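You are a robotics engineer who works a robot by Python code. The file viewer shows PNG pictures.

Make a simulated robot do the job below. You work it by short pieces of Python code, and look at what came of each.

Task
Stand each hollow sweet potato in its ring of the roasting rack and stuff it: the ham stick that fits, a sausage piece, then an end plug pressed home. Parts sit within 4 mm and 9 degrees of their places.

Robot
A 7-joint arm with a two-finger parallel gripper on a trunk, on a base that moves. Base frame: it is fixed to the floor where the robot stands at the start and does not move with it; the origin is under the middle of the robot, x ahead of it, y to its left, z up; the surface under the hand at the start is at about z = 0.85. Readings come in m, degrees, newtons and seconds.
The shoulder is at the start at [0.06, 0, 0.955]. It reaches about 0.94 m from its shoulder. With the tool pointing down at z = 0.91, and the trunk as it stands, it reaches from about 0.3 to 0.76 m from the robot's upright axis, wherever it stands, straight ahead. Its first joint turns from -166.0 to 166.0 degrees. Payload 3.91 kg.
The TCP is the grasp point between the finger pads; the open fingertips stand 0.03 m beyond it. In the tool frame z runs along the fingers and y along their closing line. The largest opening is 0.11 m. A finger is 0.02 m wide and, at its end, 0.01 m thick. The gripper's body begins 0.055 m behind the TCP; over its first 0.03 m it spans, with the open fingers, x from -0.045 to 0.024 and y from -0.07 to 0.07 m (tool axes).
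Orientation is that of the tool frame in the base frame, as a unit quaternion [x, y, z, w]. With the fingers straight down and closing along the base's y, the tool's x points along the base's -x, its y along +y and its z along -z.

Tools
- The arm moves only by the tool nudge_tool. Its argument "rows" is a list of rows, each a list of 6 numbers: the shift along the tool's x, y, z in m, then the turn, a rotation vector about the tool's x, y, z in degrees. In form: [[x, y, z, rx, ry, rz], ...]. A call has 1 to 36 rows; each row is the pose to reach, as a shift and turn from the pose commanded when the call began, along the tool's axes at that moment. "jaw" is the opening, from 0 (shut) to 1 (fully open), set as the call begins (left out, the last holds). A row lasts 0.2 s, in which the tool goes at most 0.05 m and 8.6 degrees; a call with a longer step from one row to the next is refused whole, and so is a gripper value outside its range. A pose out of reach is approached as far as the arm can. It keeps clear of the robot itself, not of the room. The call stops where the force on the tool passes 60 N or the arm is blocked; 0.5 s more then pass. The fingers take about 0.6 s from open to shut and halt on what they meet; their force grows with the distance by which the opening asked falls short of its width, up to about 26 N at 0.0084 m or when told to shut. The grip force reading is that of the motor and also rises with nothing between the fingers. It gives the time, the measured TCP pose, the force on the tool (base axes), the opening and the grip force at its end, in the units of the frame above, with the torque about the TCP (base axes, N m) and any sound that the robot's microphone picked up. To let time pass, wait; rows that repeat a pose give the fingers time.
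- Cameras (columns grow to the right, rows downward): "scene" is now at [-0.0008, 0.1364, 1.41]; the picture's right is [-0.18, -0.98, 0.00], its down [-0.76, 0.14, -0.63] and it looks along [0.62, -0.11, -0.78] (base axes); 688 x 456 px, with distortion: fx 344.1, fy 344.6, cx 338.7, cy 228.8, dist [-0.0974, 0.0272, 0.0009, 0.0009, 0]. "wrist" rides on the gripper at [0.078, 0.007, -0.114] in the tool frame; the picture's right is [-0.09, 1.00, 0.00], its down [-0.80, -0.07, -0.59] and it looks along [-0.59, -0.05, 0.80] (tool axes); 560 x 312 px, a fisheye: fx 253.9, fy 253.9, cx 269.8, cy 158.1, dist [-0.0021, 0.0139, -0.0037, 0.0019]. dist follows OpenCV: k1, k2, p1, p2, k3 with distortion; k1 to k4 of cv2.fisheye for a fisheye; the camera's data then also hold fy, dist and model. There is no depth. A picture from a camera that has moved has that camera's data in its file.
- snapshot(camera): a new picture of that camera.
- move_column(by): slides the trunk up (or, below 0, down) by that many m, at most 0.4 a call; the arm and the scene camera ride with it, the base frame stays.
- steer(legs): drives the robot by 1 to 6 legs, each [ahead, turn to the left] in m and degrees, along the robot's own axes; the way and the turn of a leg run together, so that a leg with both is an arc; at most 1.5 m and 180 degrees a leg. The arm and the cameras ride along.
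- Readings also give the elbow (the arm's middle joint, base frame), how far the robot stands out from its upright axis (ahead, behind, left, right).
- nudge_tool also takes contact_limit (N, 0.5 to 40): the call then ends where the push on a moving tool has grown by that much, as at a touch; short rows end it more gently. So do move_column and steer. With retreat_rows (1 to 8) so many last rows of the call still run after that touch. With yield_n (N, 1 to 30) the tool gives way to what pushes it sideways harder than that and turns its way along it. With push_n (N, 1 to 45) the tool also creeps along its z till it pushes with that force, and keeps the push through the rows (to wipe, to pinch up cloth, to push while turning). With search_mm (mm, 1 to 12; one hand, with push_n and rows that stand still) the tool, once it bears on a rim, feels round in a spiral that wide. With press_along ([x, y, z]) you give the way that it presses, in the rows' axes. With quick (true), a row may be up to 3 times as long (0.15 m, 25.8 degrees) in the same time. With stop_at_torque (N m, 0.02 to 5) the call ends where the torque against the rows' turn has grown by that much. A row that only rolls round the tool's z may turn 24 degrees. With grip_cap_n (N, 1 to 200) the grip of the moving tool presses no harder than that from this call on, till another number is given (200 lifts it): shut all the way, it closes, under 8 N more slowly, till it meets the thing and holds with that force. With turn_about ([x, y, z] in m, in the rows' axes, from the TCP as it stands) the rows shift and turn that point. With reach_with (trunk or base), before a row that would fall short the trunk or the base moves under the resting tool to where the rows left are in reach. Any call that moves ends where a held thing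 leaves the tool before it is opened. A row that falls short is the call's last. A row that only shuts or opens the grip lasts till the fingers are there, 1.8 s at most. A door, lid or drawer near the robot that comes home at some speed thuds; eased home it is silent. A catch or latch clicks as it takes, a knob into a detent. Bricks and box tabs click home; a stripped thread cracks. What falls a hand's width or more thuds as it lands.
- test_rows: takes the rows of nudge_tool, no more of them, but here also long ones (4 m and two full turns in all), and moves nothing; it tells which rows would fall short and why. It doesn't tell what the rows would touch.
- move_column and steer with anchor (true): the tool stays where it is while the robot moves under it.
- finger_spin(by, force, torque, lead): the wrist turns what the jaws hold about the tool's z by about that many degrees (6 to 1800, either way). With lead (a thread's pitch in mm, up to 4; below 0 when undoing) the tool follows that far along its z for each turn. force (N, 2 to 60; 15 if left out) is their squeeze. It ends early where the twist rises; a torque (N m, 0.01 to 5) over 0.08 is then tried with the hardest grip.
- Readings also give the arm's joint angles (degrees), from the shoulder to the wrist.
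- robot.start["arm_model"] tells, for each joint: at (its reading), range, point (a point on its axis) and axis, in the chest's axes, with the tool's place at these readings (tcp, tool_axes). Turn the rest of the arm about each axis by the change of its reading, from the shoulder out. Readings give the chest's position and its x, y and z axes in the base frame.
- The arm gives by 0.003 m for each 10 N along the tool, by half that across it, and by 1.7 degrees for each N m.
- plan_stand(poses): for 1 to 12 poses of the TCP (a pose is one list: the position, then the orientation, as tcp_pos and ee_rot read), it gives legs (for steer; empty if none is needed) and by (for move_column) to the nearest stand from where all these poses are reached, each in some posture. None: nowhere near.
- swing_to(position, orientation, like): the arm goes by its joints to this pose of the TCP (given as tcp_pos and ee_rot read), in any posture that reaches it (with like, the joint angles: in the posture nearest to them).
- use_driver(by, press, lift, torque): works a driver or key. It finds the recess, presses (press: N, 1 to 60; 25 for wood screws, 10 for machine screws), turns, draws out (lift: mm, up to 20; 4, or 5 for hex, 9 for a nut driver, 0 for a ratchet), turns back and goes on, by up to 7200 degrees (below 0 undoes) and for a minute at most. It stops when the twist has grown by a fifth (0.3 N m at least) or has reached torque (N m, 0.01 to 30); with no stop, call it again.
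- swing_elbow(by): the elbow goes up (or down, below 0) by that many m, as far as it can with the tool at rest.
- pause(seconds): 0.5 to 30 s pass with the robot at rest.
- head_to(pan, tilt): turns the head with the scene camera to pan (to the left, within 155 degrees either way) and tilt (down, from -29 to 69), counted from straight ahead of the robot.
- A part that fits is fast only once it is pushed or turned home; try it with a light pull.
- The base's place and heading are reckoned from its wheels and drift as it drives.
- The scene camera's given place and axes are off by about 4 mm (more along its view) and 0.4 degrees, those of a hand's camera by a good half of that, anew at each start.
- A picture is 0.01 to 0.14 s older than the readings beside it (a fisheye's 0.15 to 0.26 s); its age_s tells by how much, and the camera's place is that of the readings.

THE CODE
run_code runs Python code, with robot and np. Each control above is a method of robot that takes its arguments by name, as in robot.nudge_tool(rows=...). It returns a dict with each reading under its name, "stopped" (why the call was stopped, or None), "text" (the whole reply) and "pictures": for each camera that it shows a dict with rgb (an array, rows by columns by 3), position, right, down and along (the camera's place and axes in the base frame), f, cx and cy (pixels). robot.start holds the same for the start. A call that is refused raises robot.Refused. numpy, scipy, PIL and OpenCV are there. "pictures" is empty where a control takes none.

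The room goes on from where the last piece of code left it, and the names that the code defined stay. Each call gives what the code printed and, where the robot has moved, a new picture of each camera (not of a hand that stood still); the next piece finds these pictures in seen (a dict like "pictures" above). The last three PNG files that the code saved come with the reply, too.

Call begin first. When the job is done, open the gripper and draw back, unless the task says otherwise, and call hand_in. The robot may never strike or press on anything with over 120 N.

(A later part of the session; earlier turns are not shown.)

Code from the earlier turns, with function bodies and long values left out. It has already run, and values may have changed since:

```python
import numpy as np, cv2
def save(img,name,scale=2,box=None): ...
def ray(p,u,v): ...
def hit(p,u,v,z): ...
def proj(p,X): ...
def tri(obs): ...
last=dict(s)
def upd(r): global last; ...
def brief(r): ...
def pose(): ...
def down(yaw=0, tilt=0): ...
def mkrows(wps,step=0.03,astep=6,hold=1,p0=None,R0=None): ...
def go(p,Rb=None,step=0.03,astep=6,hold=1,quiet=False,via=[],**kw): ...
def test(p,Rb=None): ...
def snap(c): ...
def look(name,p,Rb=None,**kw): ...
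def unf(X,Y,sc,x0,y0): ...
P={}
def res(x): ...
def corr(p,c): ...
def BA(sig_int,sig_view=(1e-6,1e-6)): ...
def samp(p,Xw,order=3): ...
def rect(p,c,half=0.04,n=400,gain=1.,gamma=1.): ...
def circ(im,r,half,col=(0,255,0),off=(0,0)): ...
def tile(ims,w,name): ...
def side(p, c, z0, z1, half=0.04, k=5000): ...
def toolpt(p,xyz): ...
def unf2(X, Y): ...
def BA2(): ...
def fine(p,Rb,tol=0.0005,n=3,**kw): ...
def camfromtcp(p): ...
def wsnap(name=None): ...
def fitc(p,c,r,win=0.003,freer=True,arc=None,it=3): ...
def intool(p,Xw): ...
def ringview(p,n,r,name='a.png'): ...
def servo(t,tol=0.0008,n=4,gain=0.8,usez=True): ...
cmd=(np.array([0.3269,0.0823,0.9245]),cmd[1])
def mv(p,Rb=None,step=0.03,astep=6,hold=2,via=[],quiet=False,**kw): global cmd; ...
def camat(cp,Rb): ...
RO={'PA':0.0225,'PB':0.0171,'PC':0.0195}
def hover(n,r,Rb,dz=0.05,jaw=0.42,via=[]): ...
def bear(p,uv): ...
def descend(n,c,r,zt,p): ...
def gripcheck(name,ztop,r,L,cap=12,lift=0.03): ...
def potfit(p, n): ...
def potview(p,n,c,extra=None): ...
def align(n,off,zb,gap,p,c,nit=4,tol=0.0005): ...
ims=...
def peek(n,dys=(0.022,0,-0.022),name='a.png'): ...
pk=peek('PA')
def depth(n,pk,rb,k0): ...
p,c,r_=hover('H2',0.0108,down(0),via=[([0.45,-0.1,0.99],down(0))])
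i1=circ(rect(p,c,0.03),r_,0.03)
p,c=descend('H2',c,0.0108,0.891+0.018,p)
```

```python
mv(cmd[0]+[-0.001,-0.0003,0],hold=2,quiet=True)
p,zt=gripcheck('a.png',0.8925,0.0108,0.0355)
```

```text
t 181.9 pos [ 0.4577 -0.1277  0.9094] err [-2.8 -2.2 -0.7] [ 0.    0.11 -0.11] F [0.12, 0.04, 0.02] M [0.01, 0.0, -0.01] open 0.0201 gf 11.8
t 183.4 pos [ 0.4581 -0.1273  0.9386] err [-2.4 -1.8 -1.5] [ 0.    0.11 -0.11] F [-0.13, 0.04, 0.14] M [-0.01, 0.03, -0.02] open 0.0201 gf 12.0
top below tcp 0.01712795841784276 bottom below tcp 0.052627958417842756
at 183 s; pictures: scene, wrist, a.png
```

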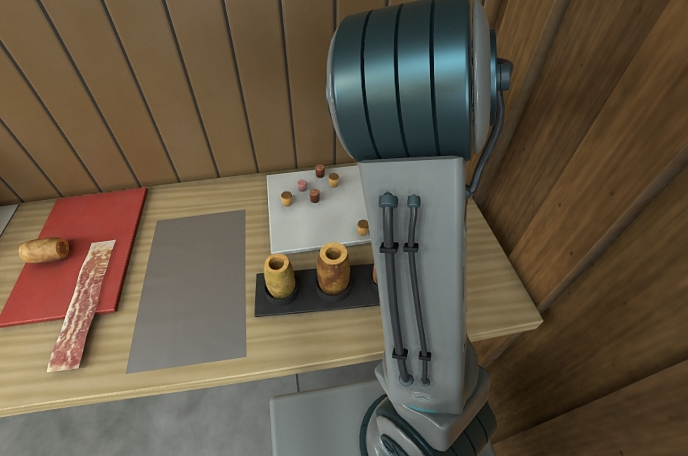

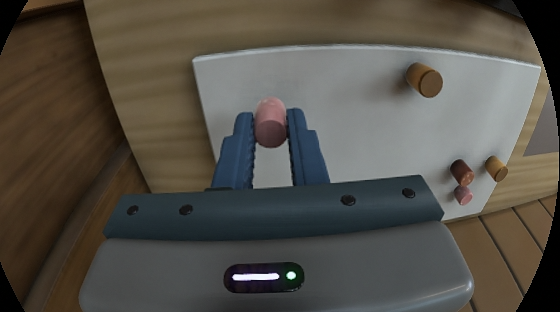

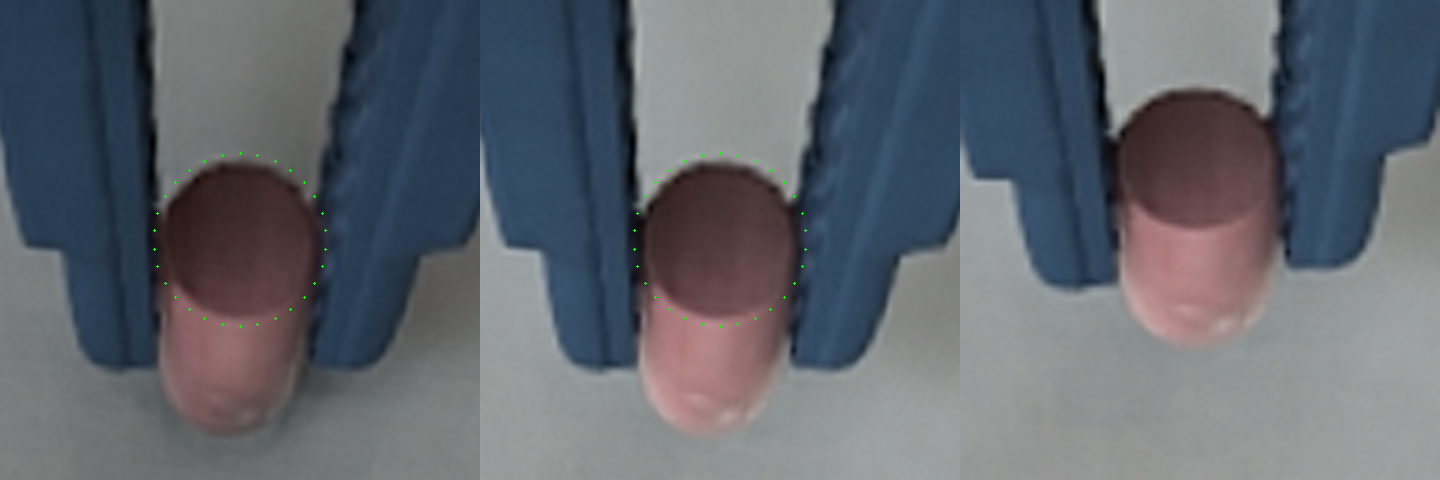

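```python
def potfit(p,n):
    c1,r1,q1=fitc(p,P[n],0.0132,win=0.003,arc=(115,245),freer=False)
    c2,r2,q2=fitc(p,c1,RO[n],win=0.0015,arc=(80,280),freer=False)
    if np.linalg.norm(c1-c2)>0.0008: print('   fits differ',((c2-c1)*1000).round(1),round(q1,2),round(q2,2))
    return (c1+c2)/2 if np.linalg.norm(c1-c2)<0.0015 else c1,max(q1,q2)
def carry(n,zb):
    bias=np.array([0.002,0.002,0])
    zs=0.9585+zb+0.02
    c0=cmd[0]
    mv(np.r_[P[n][:2],zs]+bias,down(0),via=[([c0[0]-0.02,c0[1],zs],None)],hold=1,quiet=True)
    mv(np.r_[P[n][:2],P[n][2]+zb+0.014]+bias,down(0),step=0.012,hold=3)
    p=wsnap();c,q=potfit(p,n);print(c,q,intool(p,c)*1000)
    return p,c
off=np.array([-0.0007,0.0001]);zb=0.0526
p,c=carry('PC',zb);i1=potview(p,'PC',c)
assert np.linalg.norm(c-P['PC'])<0.004
p,c=align('PC',off,zb,0.003,p,c,nit=5)
tile([i1,potview(p,'PC',c)],2,'a.png')
```

```text
t 188.1 pos [0.3331 0.1733 1.0146] err [-1.3 -2.7 -1. ] [ 0.    0.11 -0.11] F [-0.3, 0.28, -0.07] M [0.01, 0.01, 0.01] open 0.0201 gf 12.1
   fits differ [-1.  -0.6  0. ] 0.2 0.11
[0.3323 0.175  0.949 ] 0.2035932159964028 [ 1.1695  1.7236 66.3395]
 e [ -1.9   1.6 -10.7] c [0.3323 0.175  0.949 ] tcp [0.3336 0.1732 1.0153]
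   fits differ [-0.8 -0.4  0. ] 0.17 0.09
 e [-0.4 -0.6 -0.5] c [0.3319 0.1744 0.949 ] tcp [0.3317 0.1749 1.0051]
   fits differ [-0.8 -0.3  0. ] 0.04 0.11
 e [-0.3 -0.6 -0.6] c [0.332  0.1743 0.949 ] tcp [0.3317 0.1748 1.0052]
   fits differ [-0.8 -0.4  0. ] 0.15 0.07
 e [ 0.6 -0.8 -0.1] c [0.3317 0.1747 0.949 ] tcp [0.3306 0.1754 1.0047]
   fits differ [-1.  -0.6  0. ] 0.08 0.11
 e [ 0.2  0.3 -1. ] c [0.3326 0.1742 0.949 ] tcp [0.3319 0.1738 1.0056]
at 192 s; pictures: scene, wrist, a.png
```

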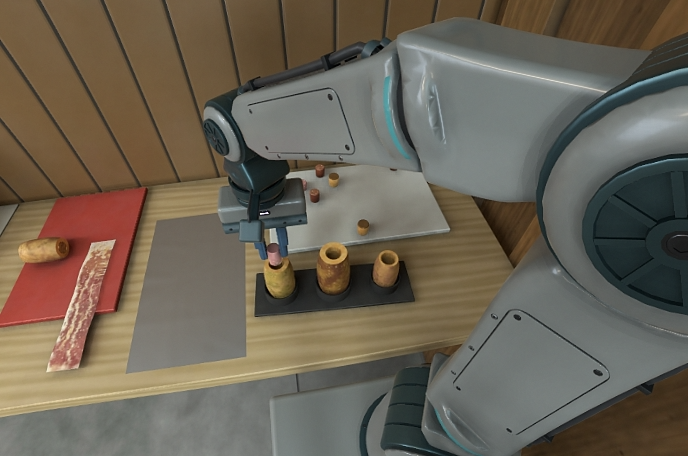

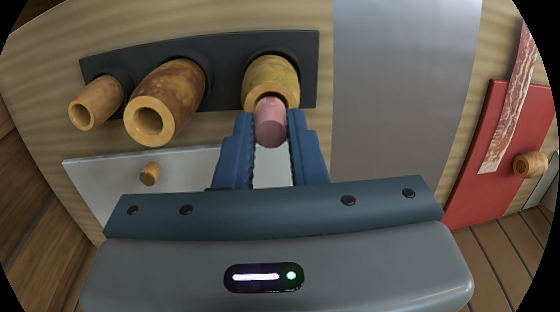

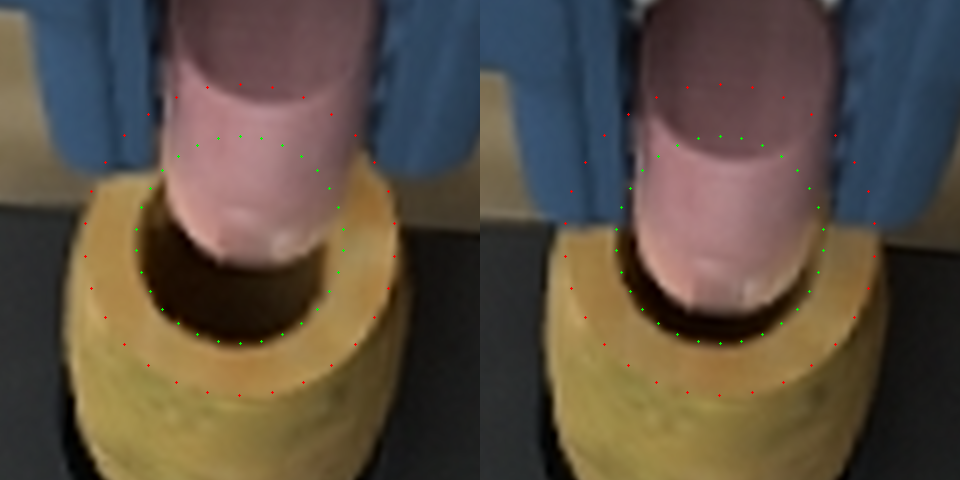

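```python
def insert(n,p,c,ztip=0.0035,lim=3):
    dz=(c[2]+0.030+ztip)-p['tcp'][0][2]
    mv(cmd[0]+[0,0,dz],step=0.0015,contact_limit=lim,hold=3)
    p=wsnap();c,q=potfit(p,n);print(c,intool(p,c)*1000)
    return p,c
mv(cmd[0]+[0.0005,0,0],hold=2,quiet=True)
p,c=insert('PC',p,c)
tile([potview(p,'PC',c)],1,'a.png')
```

```text
t 196.6 pos [0.3311 0.1736 0.9822] err [-2.4 -2.2  0.5] [ 0.    0.11 -0.11] F [0.47, -0.01, 0.16] M [0.01, 0.01, -0.03] open 0.0201 gf 11.9
[0.3301 0.1745 0.949 ] [ 1.3512  0.1188 33.1292]
at 197 s; pictures: scene, wrist, a.png
```

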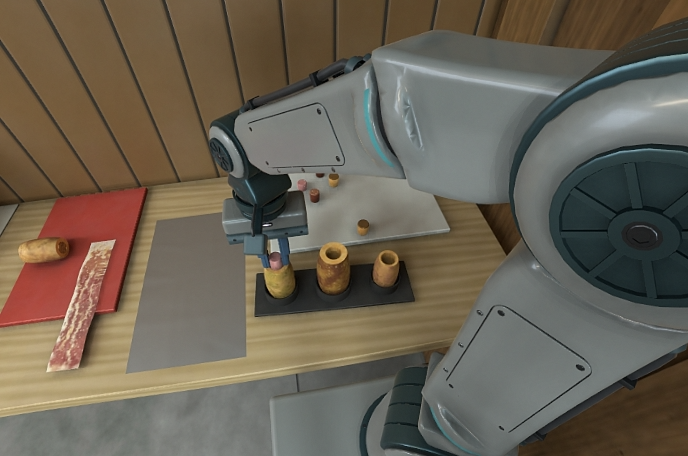

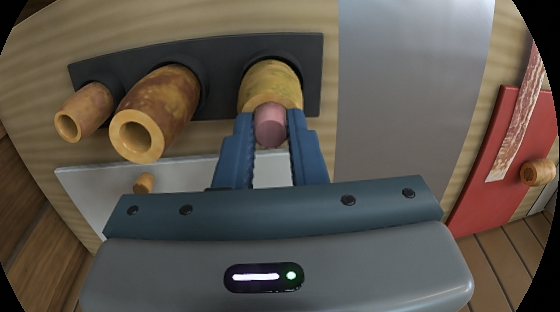

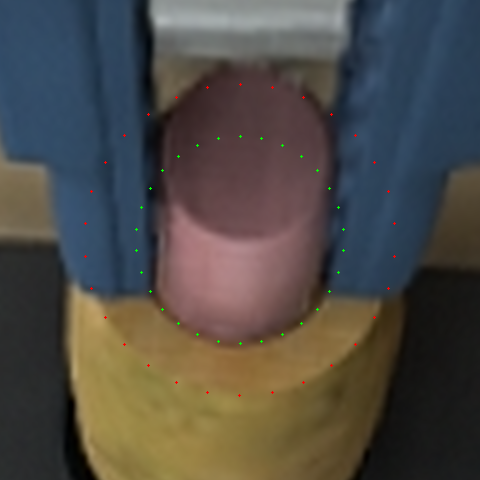

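```python
mv(cmd[0],jaw=0.33,hold=5)
mv(cmd[0]+[0,0,0.03],step=0.01,hold=2)
pk=peek('PC');depth('PC',pk,0.0084,0.21)
p,c,r_=hover('H1',0.0108,down(0),via=[([0.5,0.12,1.0],down(0))],jaw=0.38)
i1=circ(rect(p,c,0.03),r_,0.03)
tile([i1],1,'b.png')
```

```text
t 198.6 pos [0.3311 0.1738 0.9821] err [-2.4 -2.   0.4] [ 0.    0.11 -0.11] F [0.1, 0.14, -0.1] M [-0.01, 0.0, 0.01] open 0.036 gf 0.1
t 200.2 pos [0.3321 0.1735 1.0101] err [-1.4 -2.3 -1.6] [ 0.    0.11 -0.11] F [0.27, -0.15, 0.05] M [0.01, -0.01, 0.04] open 0.036 gf 0.1
PC depth mm 55.0 [[20.7, 4.9], [-1.2, -0.0], [-22.1, -4.9]]
t 205.6 pos [0.5947 0.1075 0.9296] err [-0.2 -1.6 -1.8] [ 0.    0.23 -0.11] F [0.56, 0.34, -0.06] M [0.0, -0.02, 0.01] open 0.0419 gf 0.0
H1 fit [0.5944 0.1104 0.8801] 9.36 0.19 shift [1.3 1.2 0. ] tcp [0.5946 0.1079 0.9287]
at 206 s; pictures: scene, wrist, a.png, b.png
```

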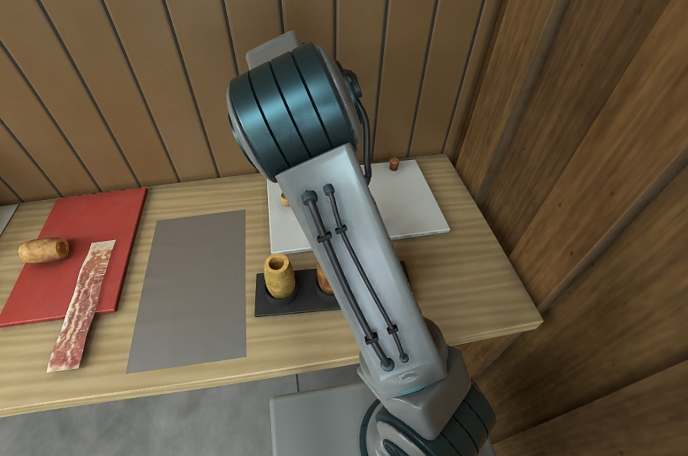

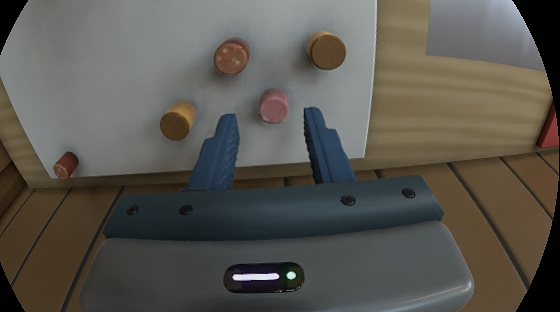

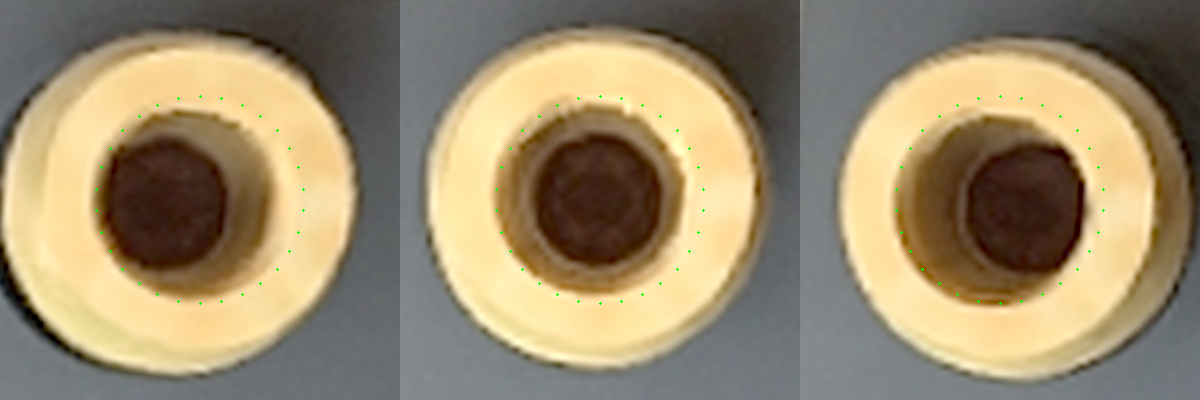

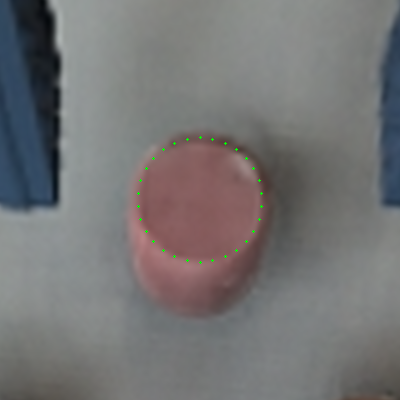

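```python
assert np.linalg.norm(c-P['H1'])<0.004
p,c=descend('H1',c,0.0100,0.880+0.0205,p)
tile([circ(rect(p,c,0.03),0.0108,0.03)],1,'b.png')
p,zt=gripcheck('a.png',0.880,0.0108,0.023)
```

```text
t 207.6 pos [0.5932 0.1102 0.903 ] err [-1.5 -1.4 -0.1] [ 0.    0.11 -0.11] F [-0.26, -0.46, -0.18] M [0.01, -0.02, 0.0] open 0.0419 gf 0.0
 at [0.5928 0.1103 0.9027] part [0.5946 0.1106 0.8801] 9.62 0.21 e [ 1.8  0.3 -2.2]
 at [0.5937 0.1101 0.9004] part [0.5935 0.111  0.8801] 10.37 0.15 e [-0.2  0.9  0.1]
 at [0.594  0.1109 0.901 ] part [0.5942 0.11   0.8801] 9.88 0.11 e [ 0.2 -0.9 -0.5]
t 212.1 pos [0.5936 0.1109 0.9019] err [-2.5 -1.6  0.4] [ 0.    0.11 -0.11] F [-0.08, 0.09, -0.01] M [0.04, 0.03, 0.01] open 0.0203 gf 11.5
t 213.6 pos [0.5946 0.1115 0.9304] err [-1.5 -1.  -1.1] [ 0.    0.11 -0.11] F [0.15, -0.18, -0.03] M [-0.01, -0.02, -0.05] open 0.0203 gf 11.5
top below tcp 0.021329905189307885 bottom below tcp 0.044329905189307885
at 214 s; pictures: scene, wrist, b.png, a.png
```

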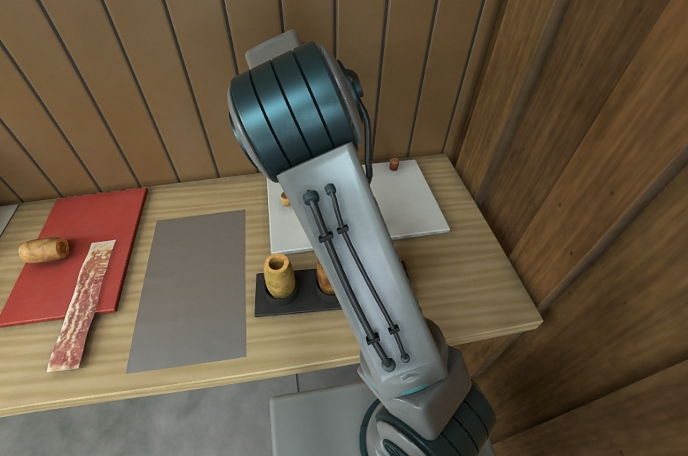

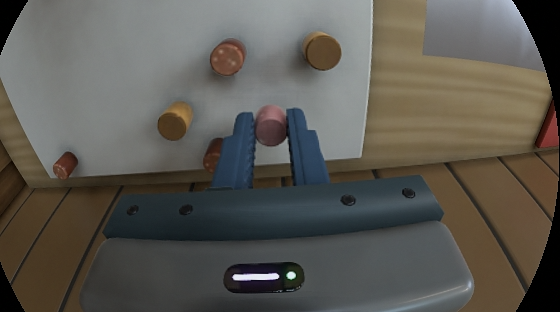

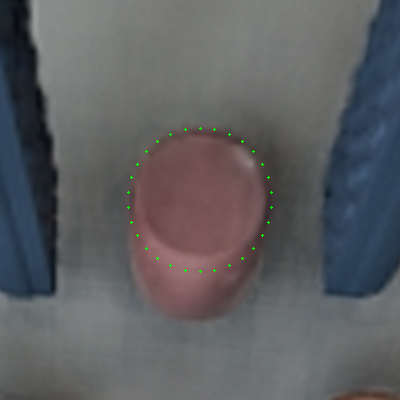

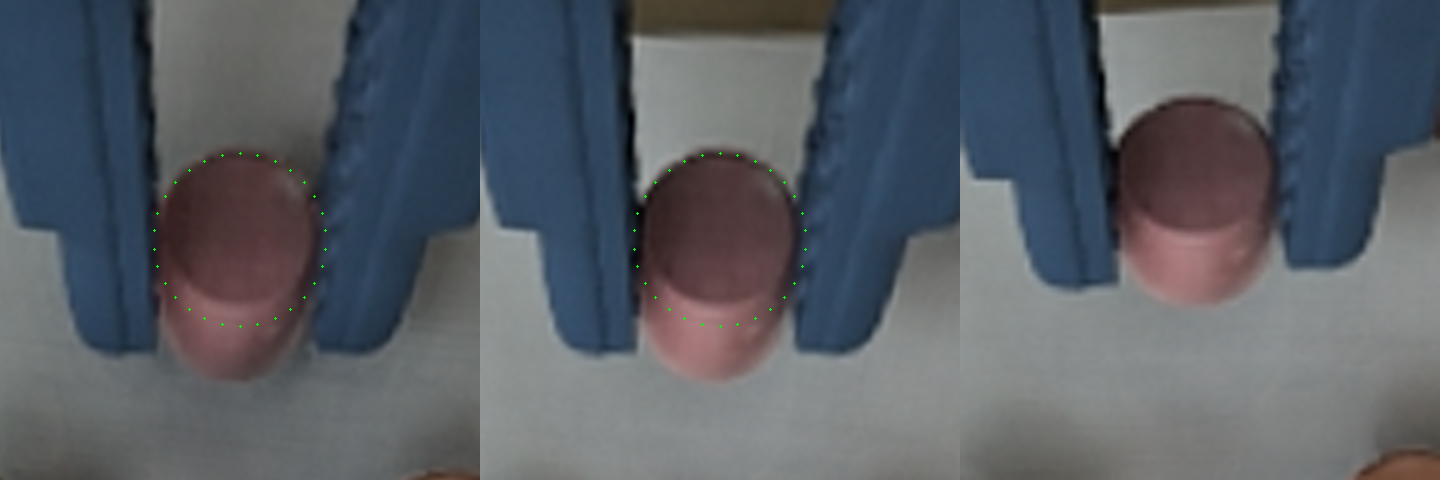

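```python
off=np.array([-0.0014,0.0003]);zb=0.0443
P['PB'][2]=0.932
p,c=carry('PB',zb);i1=potview(p,'PB',c)
assert np.linalg.norm(c-P['PB'])<0.004
p,c=align('PB',off,zb,0.004,p,c,nit=5)
tile([i1,potview(p,'PB',c)],2,'a.png')
```

```text
t 218.2 pos [ 0.3194 -0.0107  0.9901] err [-2.8  0.6 -0.2] [ 0.    0.23 -0.11] F [-0.12, -0.03, -0.06] M [0.0, -0.01, 0.0] open 0.0203 gf 10.9
[ 0.321  -0.0137  0.932 ] 0.10629641169331971 [-2.6131 -2.5931 58.5781]
 e [  1.2  -2.9 -10.3] c [ 0.321  -0.0137  0.932 ] tcp [ 0.3186 -0.0111  0.9906]
   fits differ [-0.4 -0.7  0. ] 0.16 0.06
 e [-0.5  0.6  1.4] c [ 0.3205 -0.0132  0.932 ] tcp [ 0.3197 -0.0141  0.9789]
   fits differ [-0.5 -0.6  0. ] 0.15 0.06
 e [-0.6  0.5  1.4] c [ 0.3203 -0.0134  0.932 ] tcp [ 0.3197 -0.0142  0.9789]
   fits differ [-0.6 -0.7  0. ] 0.09 0.06
 e [-0.6  0.5  1.4] c [ 0.3204 -0.0134  0.932 ] tcp [ 0.3197 -0.0142  0.9789]
   fits differ [-0.6 -0.7  0. ] 0.17 0.08
 e [-0.6  0.5  1.4] c [ 0.3204 -0.0134  0.932 ] tcp [ 0.3197 -0.0142  0.9789]
at 222 s; pictures: scene, wrist, a.png
```

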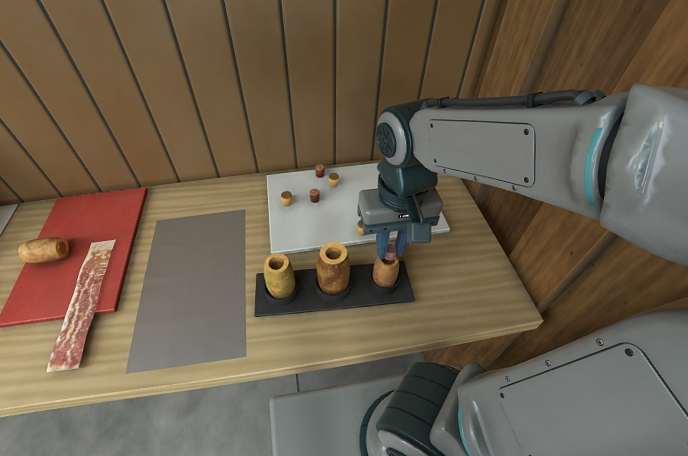

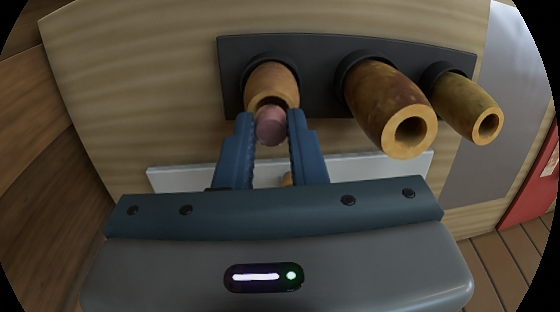

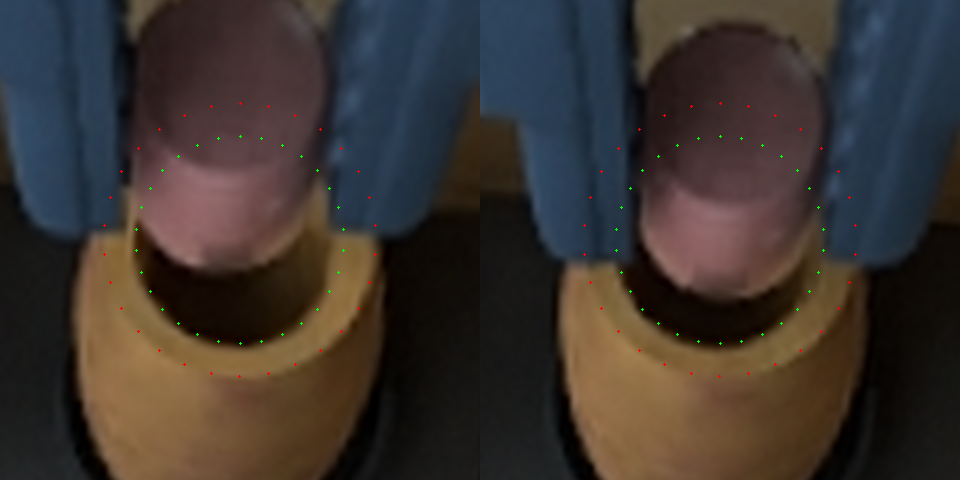

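```python
p,c=insert('PB',p,c,ztip=0.002)
tile([potview(p,'PB',c)],1,'a.png')
```

```text
t 224.8 pos [ 0.3198 -0.0141  0.9648] err [-2.  -1.9 -0.3] [ 0.    0.11 -0.11] F [-0.04, -0.02, -0.1] M [0.0, 0.0, -0.01] open 0.0203 gf 11.3
[ 0.3207 -0.0144  0.932 ] [-0.7608  0.3688 32.4053]
at 225 s; pictures: scene, wrist, a.png
```

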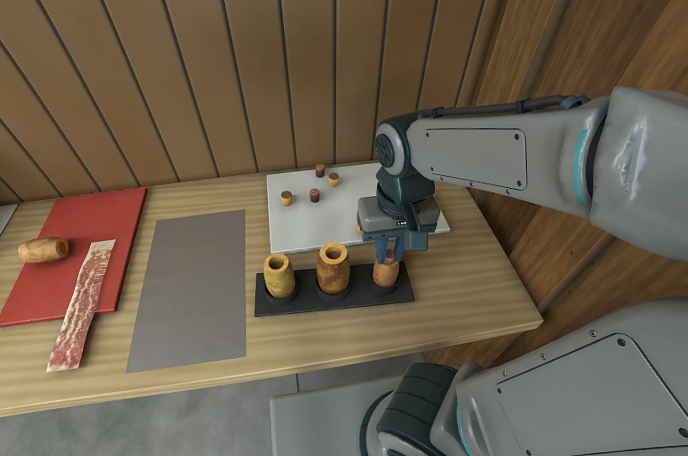

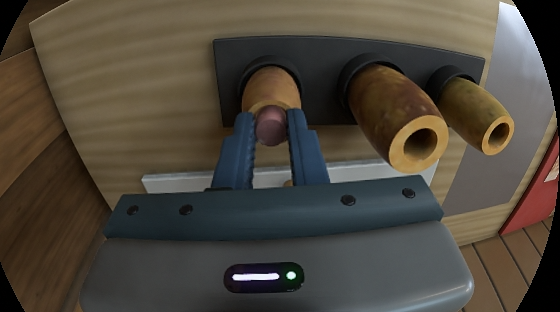

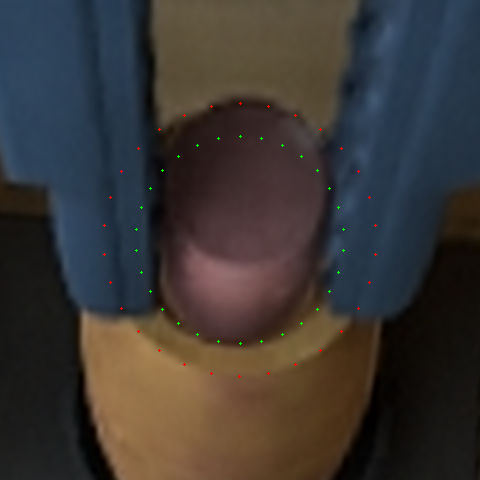

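```python
mv(cmd[0]+[0,0,-0.006],step=0.0005,contact_limit=2.5,hold=2)
print('touch tcp',wsnap()['tcp'][0])
mv(cmd[0]+[0,0,0.001],hold=2,quiet=True)
mv(cmd[0],jaw=0.31,hold=5)
mv(cmd[0]+[0,0,0.045],step=0.01,hold=2)
pk=peek('PB');depth('PB',pk,0.0085,0.2)
```

```text
t 226.3 pos [ 0.3199 -0.0139  0.9645] err [-1.9 -1.7  5.4] [ 0.    0.11 -0.11] F [0.0, 0.0, -0.4] M [0.03, 0.0, -0.01] open 0.0203 gf 11.2
   >> stopped in row 5: the force on the tool changed by as much as was asked; the commanded pose now lies on the row's line, as far along as the tool got
touch tcp [ 0.3201 -0.0145  0.9641]
t 229.0 pos [ 0.3181 -0.0135  0.9654] err [-3.7 -1.3 -0.1] [ 0.    0.11 -0.11] F [0.13, -0.12, -0.06] M [0.01, 0.0, -0.01] open 0.0341 gf 0.1
t 230.5 pos [ 0.3196 -0.0146  1.0093] err [-2.2 -2.4 -1.2] [ 0.    0.11 -0.11] F [-0.23, 0.07, 0.04] M [-0.02, 0.0, -0.02] open 0.0341 gf 0.0
PB depth mm 57.3 [[21.0, 4.4], [-3.1, -0.8], [-26.1, -6.1]]
at 233 s; pictures: scene, wrist, a.png
```

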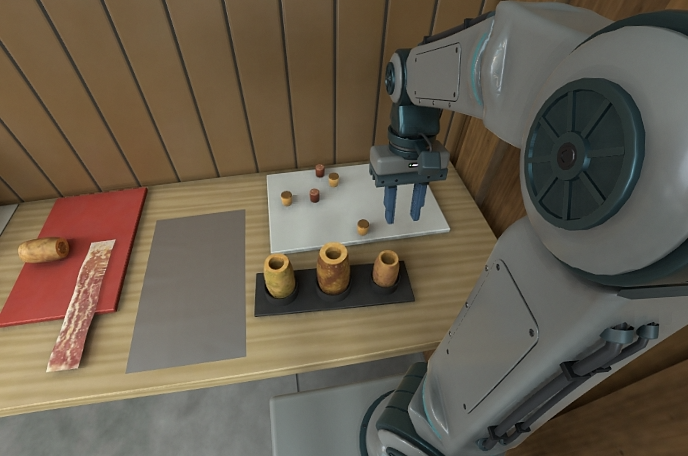

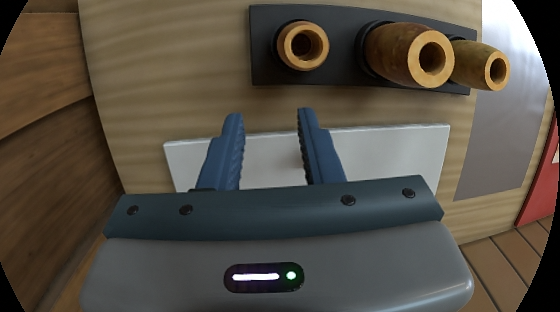

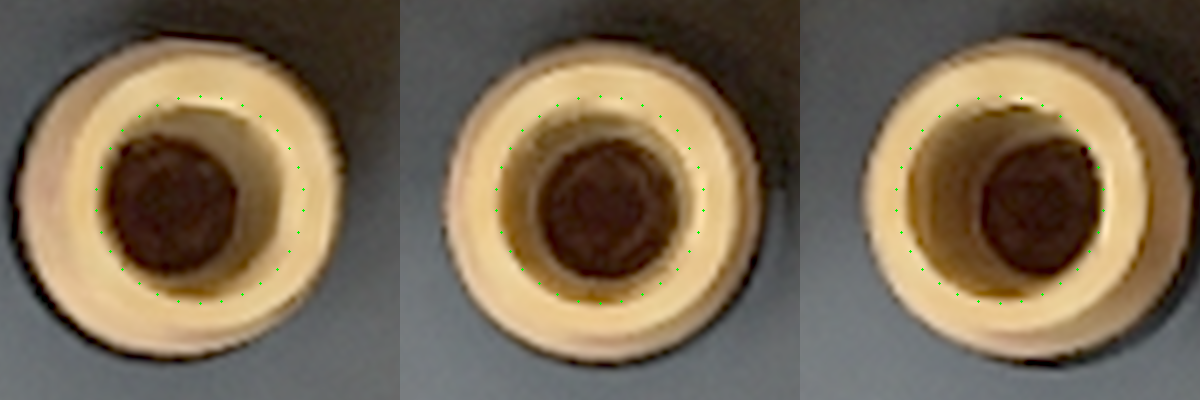

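```python
P['PB']=np.array([0.3204,-0.0138,0.9335]);P['PA']=np.array([0.3277,0.0807,0.9595])
P['S1'][2]=0.885
p,c,r_=hover('S1',0.0105,down(0),via=[([0.5,0.06,0.99],down(0))],jaw=0.38)
i1=circ(rect(p,c,0.03),r_,0.03)
assert np.linalg.norm(c-P['S1'])<0.004
p,c=descend('S1',c,0.0105,0.885+0.020,p)
tile([i1,circ(rect(p,c,0.03),0.0108,0.03)],2,'b.png')
p,zt=gripcheck('a.png',0.885,0.0108,0.028)
```

```text
t 235.9 pos [0.552  0.0852 0.936 ] err [-3.6 -3.6 -1.3] [ 0.11  0.11 -0.11] F [0.27, -0.04, -0.11] M [-0.01, -0.01, 0.0] open 0.0418 gf 0.0
S1 fit [0.553  0.0865 0.885 ] 9.99 0.13 shift [0.7 0.7 0. ] tcp [0.5523 0.0861 0.9361]
t 237.9 pos [0.5546 0.0873 0.9049] err [-1.7 -1.8 -1.3] [ 0.    0.11 -0.11] F [-0.04, 0.05, 0.16] M [0.03, -0.01, -0.02] open 0.0418 gf 0.0
 at [0.5542 0.0867 0.9047] part [0.5534 0.0858 0.885 ] 9.74 0.08 e [-0.8 -0.9  0.3]
 at [0.5532 0.0862 0.9058] part [0.554  0.0859 0.885 ] 9.84 0.12 e [ 0.9 -0.3 -0.8]
 at [0.555  0.0865 0.9049] part [0.5542 0.0862 0.885 ] 9.97 0.09 e [-0.8 -0.3  0.1]
t 242.6 pos [0.5552 0.0856 0.9051] err [-1.2 -2.6 -0.7] [ 0.    0.11 -0.11] F [-0.09, -0.19, 0.06] M [-0.02, -0.02, -0.03] open 0.0201 gf 12.3
t 244.1 pos [0.5527 0.0848 0.9352] err [-3.7 -3.4 -0.6] [ 0.    0.11 -0.11] F [0.19, -0.01, 0.26] M [0.03, 0.0, -0.02] open 0.0201 gf 12.0
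top below tcp 0.020217696943135244 bottom below tcp 0.04821769694313524
at 244 s; pictures: scene, wrist, b.png, a.png
```

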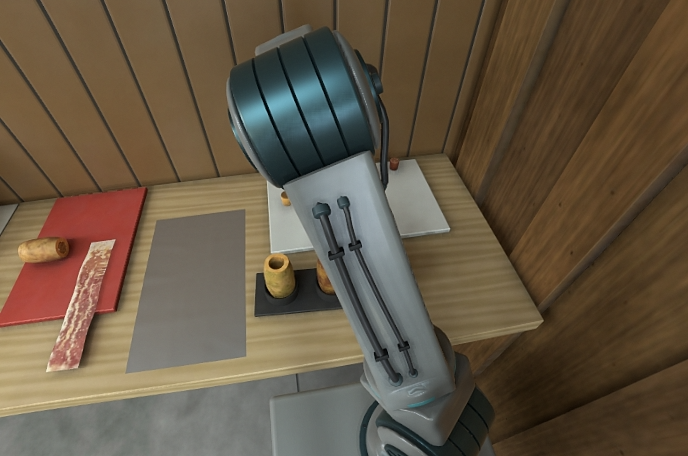

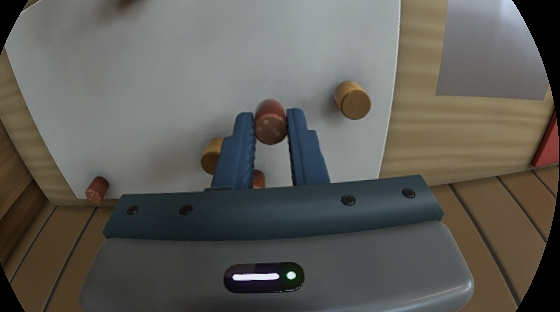

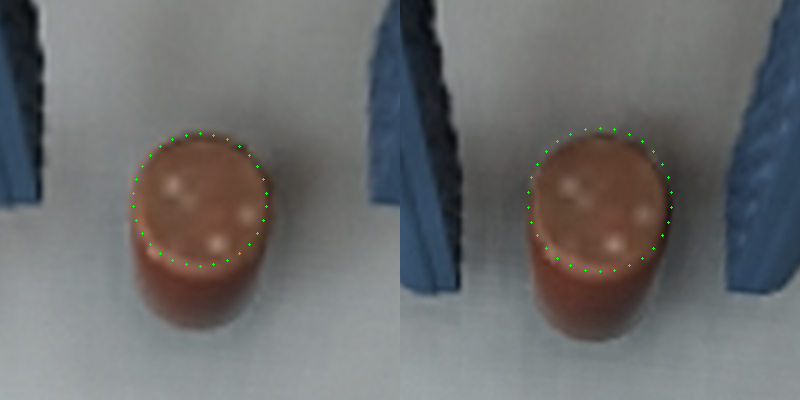

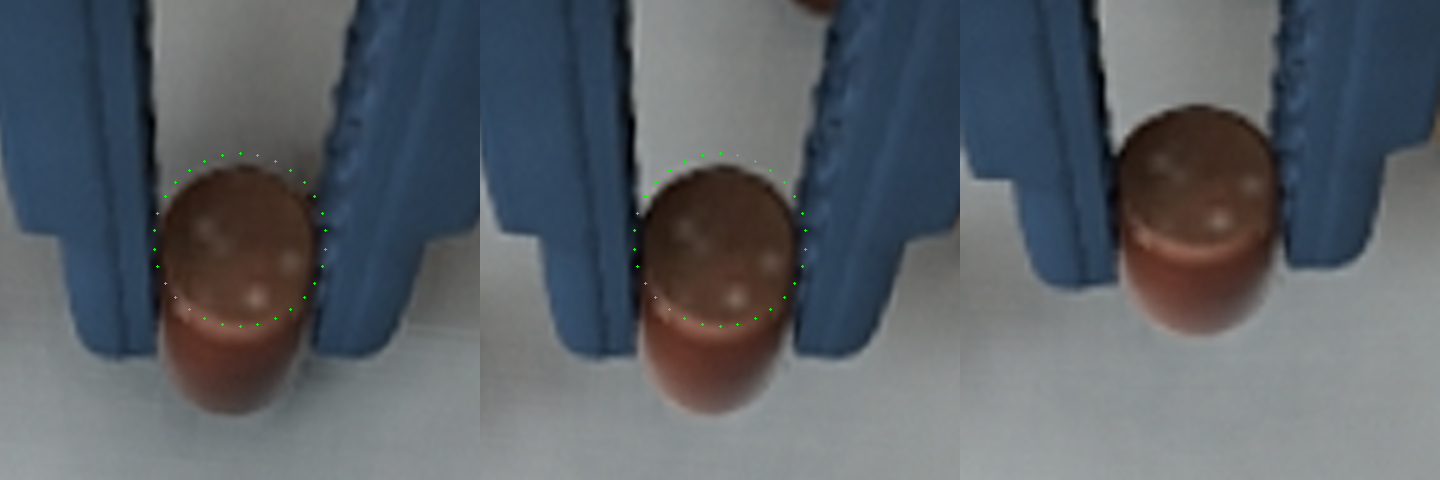

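```python
def align(n,off,zb,gap,p,c,nit=4,tol=0.0007):
    for i in range(nit):
        tl=intool(p,c);e=p['tcp'][1].apply([tl[0]-off[0],tl[1]-off[1],0]);e[2]=(c[2]+zb+gap)-p['tcp'][0][2]
        print(' e',(e*1000).round(1),'c',c,'tcp',p['tcp'][0])
        if np.abs(e[:2]).max()<tol and abs(e[2])<0.0018: break
        if i==nit-1: break
        if abs(e[2])<0.0018: e[2]=0
        mv(cmd[0]+e*[0.75,0.75,1],step=0.006,hold=3,quiet=True)
        p=wsnap();c,q=potfit(p,n)
    return p,c,e
off=np.array([0.0006,0.0002]);zb=0.0482
p,c=carry('PA',zb)
assert np.linalg.norm(c-P['PA'])<0.004
p,c,e=align('PA',off,zb,0.0035,p,c,nit=5);i1=potview(p,'PA',c)
if np.abs(e[:2]).max()<0.001:
    p,c=insert('PA',p,c,ztip=0.003)
tile([i1,potview(p,'PA',c)],2,'a.png')
```

```text
t 247.8 pos [0.3292 0.0827 1.0224] err [-0.5  0.   0.7] [ 0.    0.11 -0.11] F [0.13, 0.07, 0.17] M [-0.01, 0.01, 0.02] open 0.0201 gf 12.0
[0.3282 0.0806 0.9595] 0.18639094723062188 [ 0.4454 -1.7837 62.6566]
 e [  0.2  -2.  -11. ] c [0.3282 0.0806 0.9595] tcp [0.3287 0.0823 1.0222]
 e [0.4 0.7 0.9] c [0.3279 0.0796 0.9595] tcp [0.3281 0.0788 1.0103]
t 252.1 pos [0.3282 0.0796 0.9922] err [-1.6 -1.6 -0.7] [ 0.    0.11 -0.11] F [0.0, 0.41, -0.17] M [0.01, 0.01, 0.01] open 0.0201 gf 12.1
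[0.3278 0.0814 0.9595] [ 0.346   0.9674 33.1224]
at 252 s; pictures: scene, wrist, a.png
```

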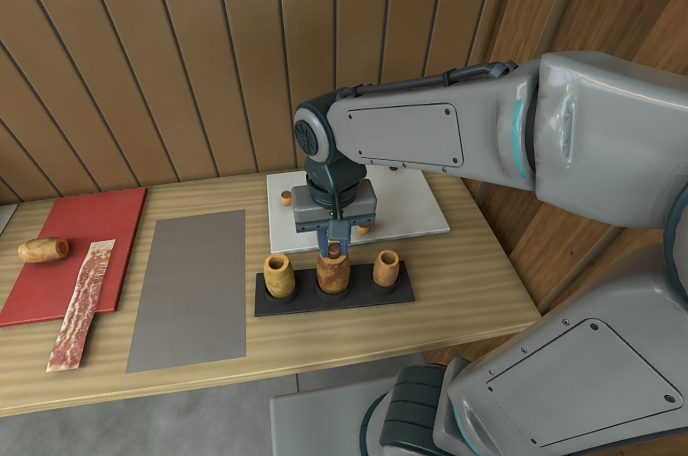

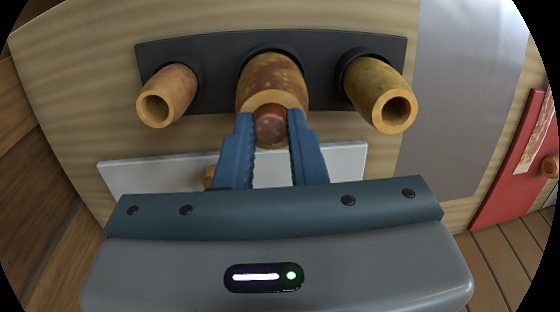

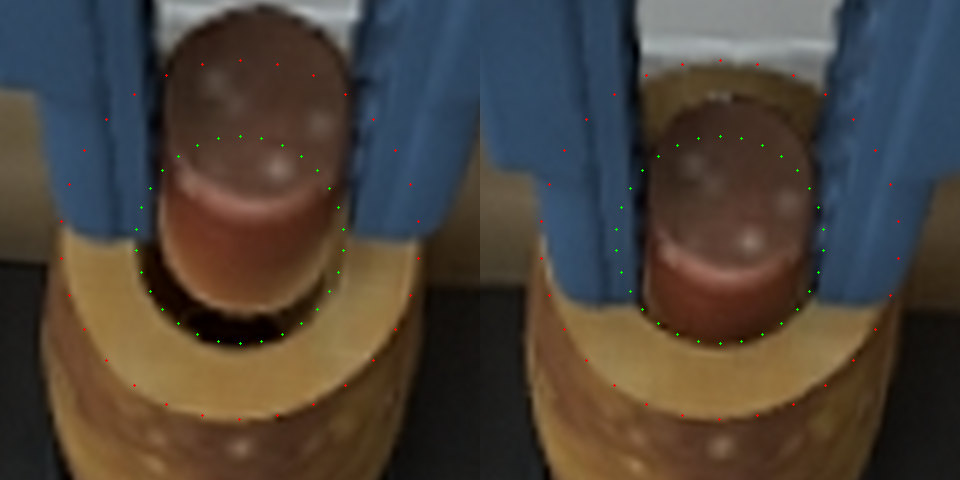

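```python
mv(cmd[0],jaw=0.31,hold=5)
mv(cmd[0]+[0,0,0.025],step=0.01,hold=2)
pk=peek('PA',dys=(0.03,0,-0.03));depth('PA',pk,0.0095,0.11)
print(test([0.63,0.063,0.905],down(0,10)));print(test([0.625,-0.118,0.905],down(0,10)));print(test([0.317,-0.014,0.965],down(0,10)));print(test([0.329,0.174,0.98],down(0,10)))
```

```text
t 253.7 pos [0.3282 0.0797 0.9922] err [-1.6 -1.5 -0.7] [ 0.    0.11 -0.11] F [0.07, 0.02, -0.19] M [0.03, 0.02, 0.04] open 0.034 gf 0.1
t 254.8 pos [0.3267 0.0797 1.0173] err [-3.1 -1.5 -0.6] [ 0.    0.11 -0.11] F [-0.05, 0.32, 0.32] M [0.0, 0.02, 0.01] open 0.034 gf 0.0
PA depth mm 16.8 [[28.5, 2.7], [-1.3, 0.2], [-31.8, -2.6]]
every row is in reach
every row is in reach
every row is in reach
every row is in reach
at 258 s; pictures: scene, wrist, a.png
```

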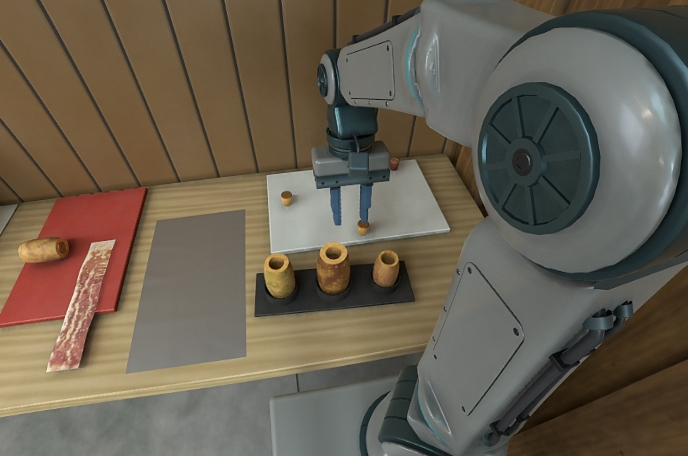

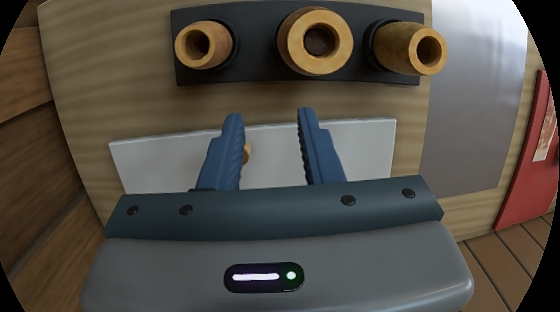

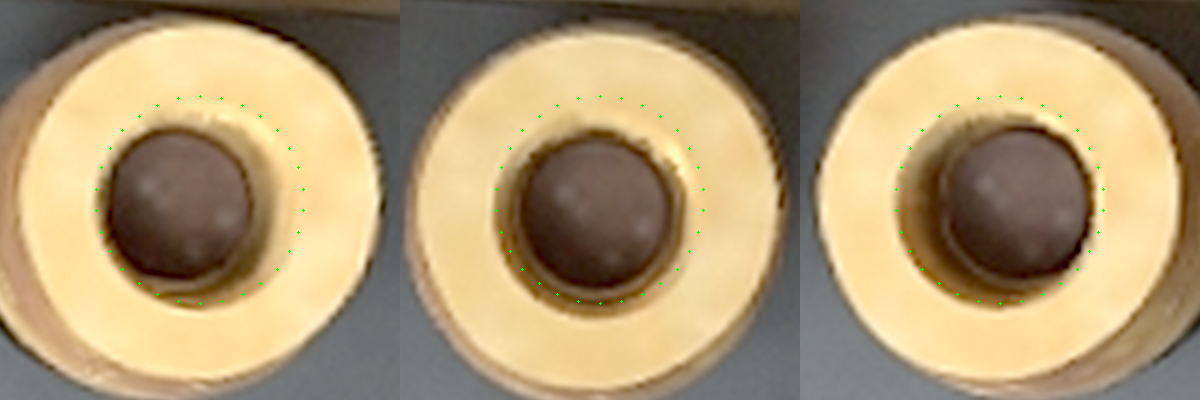

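```python
Rl=down(0,10)
def hover(n,r,Rb,dz=0.05,jaw=0.38,via=[],dx=0):
    t=P[n]+[dx,0,dz]
    mv(t+[0.002,0.002,0.001],Rb,via=via,jaw=jaw,hold=3)
    p=wsnap('h'+n);d=P[n][:2]-p['position'][:2];a=np.degrees(np.arctan2(d[1],d[0]))
    c,r_,q=fitc(p,P[n],r,win=0.003,arc=(a-105,a+105))
    print(n,'fit',c,round(r_*1000,2),round(q,2),'shift',((c-P[n])*1000).round(1),'tcp',p['tcp'][0],last['stands out'])
    return p,c,r_
def descend(n,c,r,zt,p,dx=0):
    t=np.r_[c[0]+dx,c[1],zt]
    mv(cmd[0]+t-p['tcp'][0],step=0.012,contact_limit=3,hold=3)
    for i in range(3):
        p=wsnap();d=c[:2]-p['position'][:2];a=np.degrees(np.arctan2(d[1],d[0]))
        c,r_,q=fitc(p,c,r,win=0.0025,arc=(a-105,a+105))
        e=np.r_[c[0]+dx,c[1],zt]-p['tcp'][0]
        print(' at',p['tcp'][0],'part',c,round(r_*1000,2),round(q,2),'e',(e*1000).round(1))
        if abs(e[0])<0.0012 and abs(e[1])<0.0007 and abs(e[2])<0.0012 or i==2: break
        mv(cmd[0]+0.7*e,hold=3,quiet=True)
    return p,c
P['S2'][2]=0.885
p,c,r_=hover('S2',0.010,Rl,via=[([0.55,0.06,0.97],Rl)],dx=-0.008)
i1=circ(rect(p,c,0.03),r_,0.03)
assert np.linalg.norm(c-P['S2'])<0.004
p,c=descend('S2',c,0.010,0.885+0.020,p,dx=-0.004)
tile([i1,circ(rect(p,c,0.03),0.0108,0.03)],2,'b.png')
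```

```text
t 260.5 pos [0.624  0.0652 0.9349] err [-2.6  0.6 -1.1] [-0.1   0.24 -0.12] F [0.44, -0.02, 0.03] M [-0.03, 0.01, -0.01] open 0.0421 gf 0.1
S2 fit [0.6337 0.0628 0.885 ] 10.81 0.17 shift [1.1 0.3 0. ] tcp [0.6246 0.0652 0.9343] [0.659, 0.25, 0.258, 0.258]
t 262.5 pos [0.6296 0.0601 0.9042] err [-2.2 -2.1 -2.5] [-0.1   0.24 -0.12] F [-0.07, -0.09, -0.13] M [0.02, 0.02, -0.01] open 0.0421 gf 0.0
 at [0.6301 0.0599 0.9042] part [0.6346 0.0622 0.885 ] 10.71 0.19 e [0.5 2.3 0.8]
 at [0.6302 0.0622 0.906 ] part [0.6356 0.0638 0.885 ] 10.27 0.09 e [ 1.5  1.6 -1. ]
 at [0.6322 0.0617 0.9039] part [0.6354 0.0625 0.885 ] 10.26 0.11 e [-0.7  0.8  1.1]
at 264 s; pictures: scene, wrist, b.png
```

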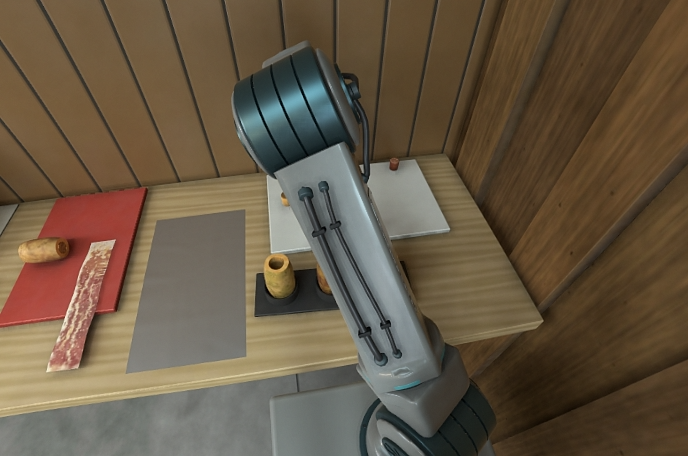

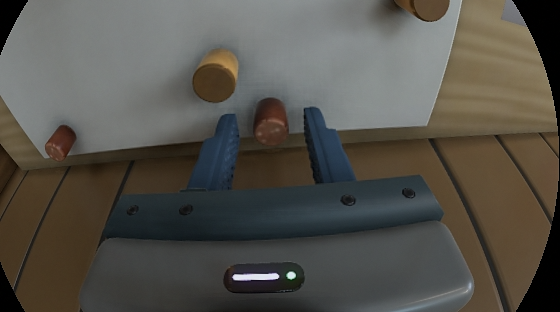

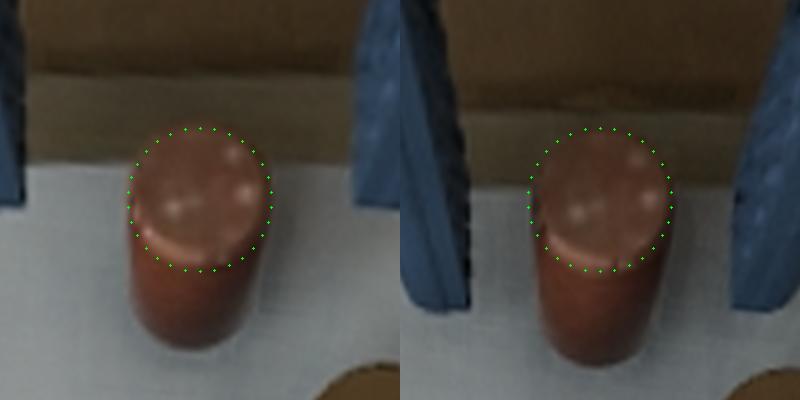

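```python
def gripcheck(name,ztop,r,L,cap=12,lift=0.03,dx=0):
    mv(cmd[0],jaw=0.0,grip_cap_n=cap,hold=6)
    p=wsnap();zt=p['tcp'][0][2]-ztop
    p1=p
    mv(cmd[0]+[-abs(dx),0,lift],step=0.01,hold=3)
    p=wsnap();ims=[]
    for q in (p1,p):
        c=q['tcp'][0]+[dx,0,-zt]
        im=rect(q,c,0.03,480,gain=1.4);circ(im,r,0.03)
        ims.append(im)
    ims.append(cv2.resize(np.ascontiguousarray(p['rgb'][70:166,222:318][::-1,::-1]),None,fx=5,fy=5,interpolation=cv2.INTER_CUBIC))
    tile(ims,3,name)
    print('top below tcp',zt,'bottom below tcp',zt+L,'cam rel',p['position']-p['tcp'][0])
    return p,zt
mv(cmd[0]+[0,0.0005,0.001],hold=2,quiet=True)
p,zt=gripcheck('a.png',0.886,0.0108,0.028,dx=0.004)
```

```text
t 267.8 pos [0.6319 0.0631 0.9063] err [-1.2 -2.4 -1.1] [-0.1   0.13 -0.12] F [0.01, 0.06, 0.26] M [0.02, 0.03, 0.0] open 0.0202 gf 11.7
t 269.3 pos [0.6274 0.0609 0.9357] err [-1.7 -4.6 -1.7] [-0.1   0.13 -0.12] F [0.08, 0.39, 0.12] M [0.02, 0.01, 0.02] open 0.0202 gf 11.3
top below tcp 0.020470126137491662 bottom below tcp 0.04847012613749166 cam rel [-0.0962  0.0066  0.0986]
at 269 s; pictures: scene, wrist, a.png
```

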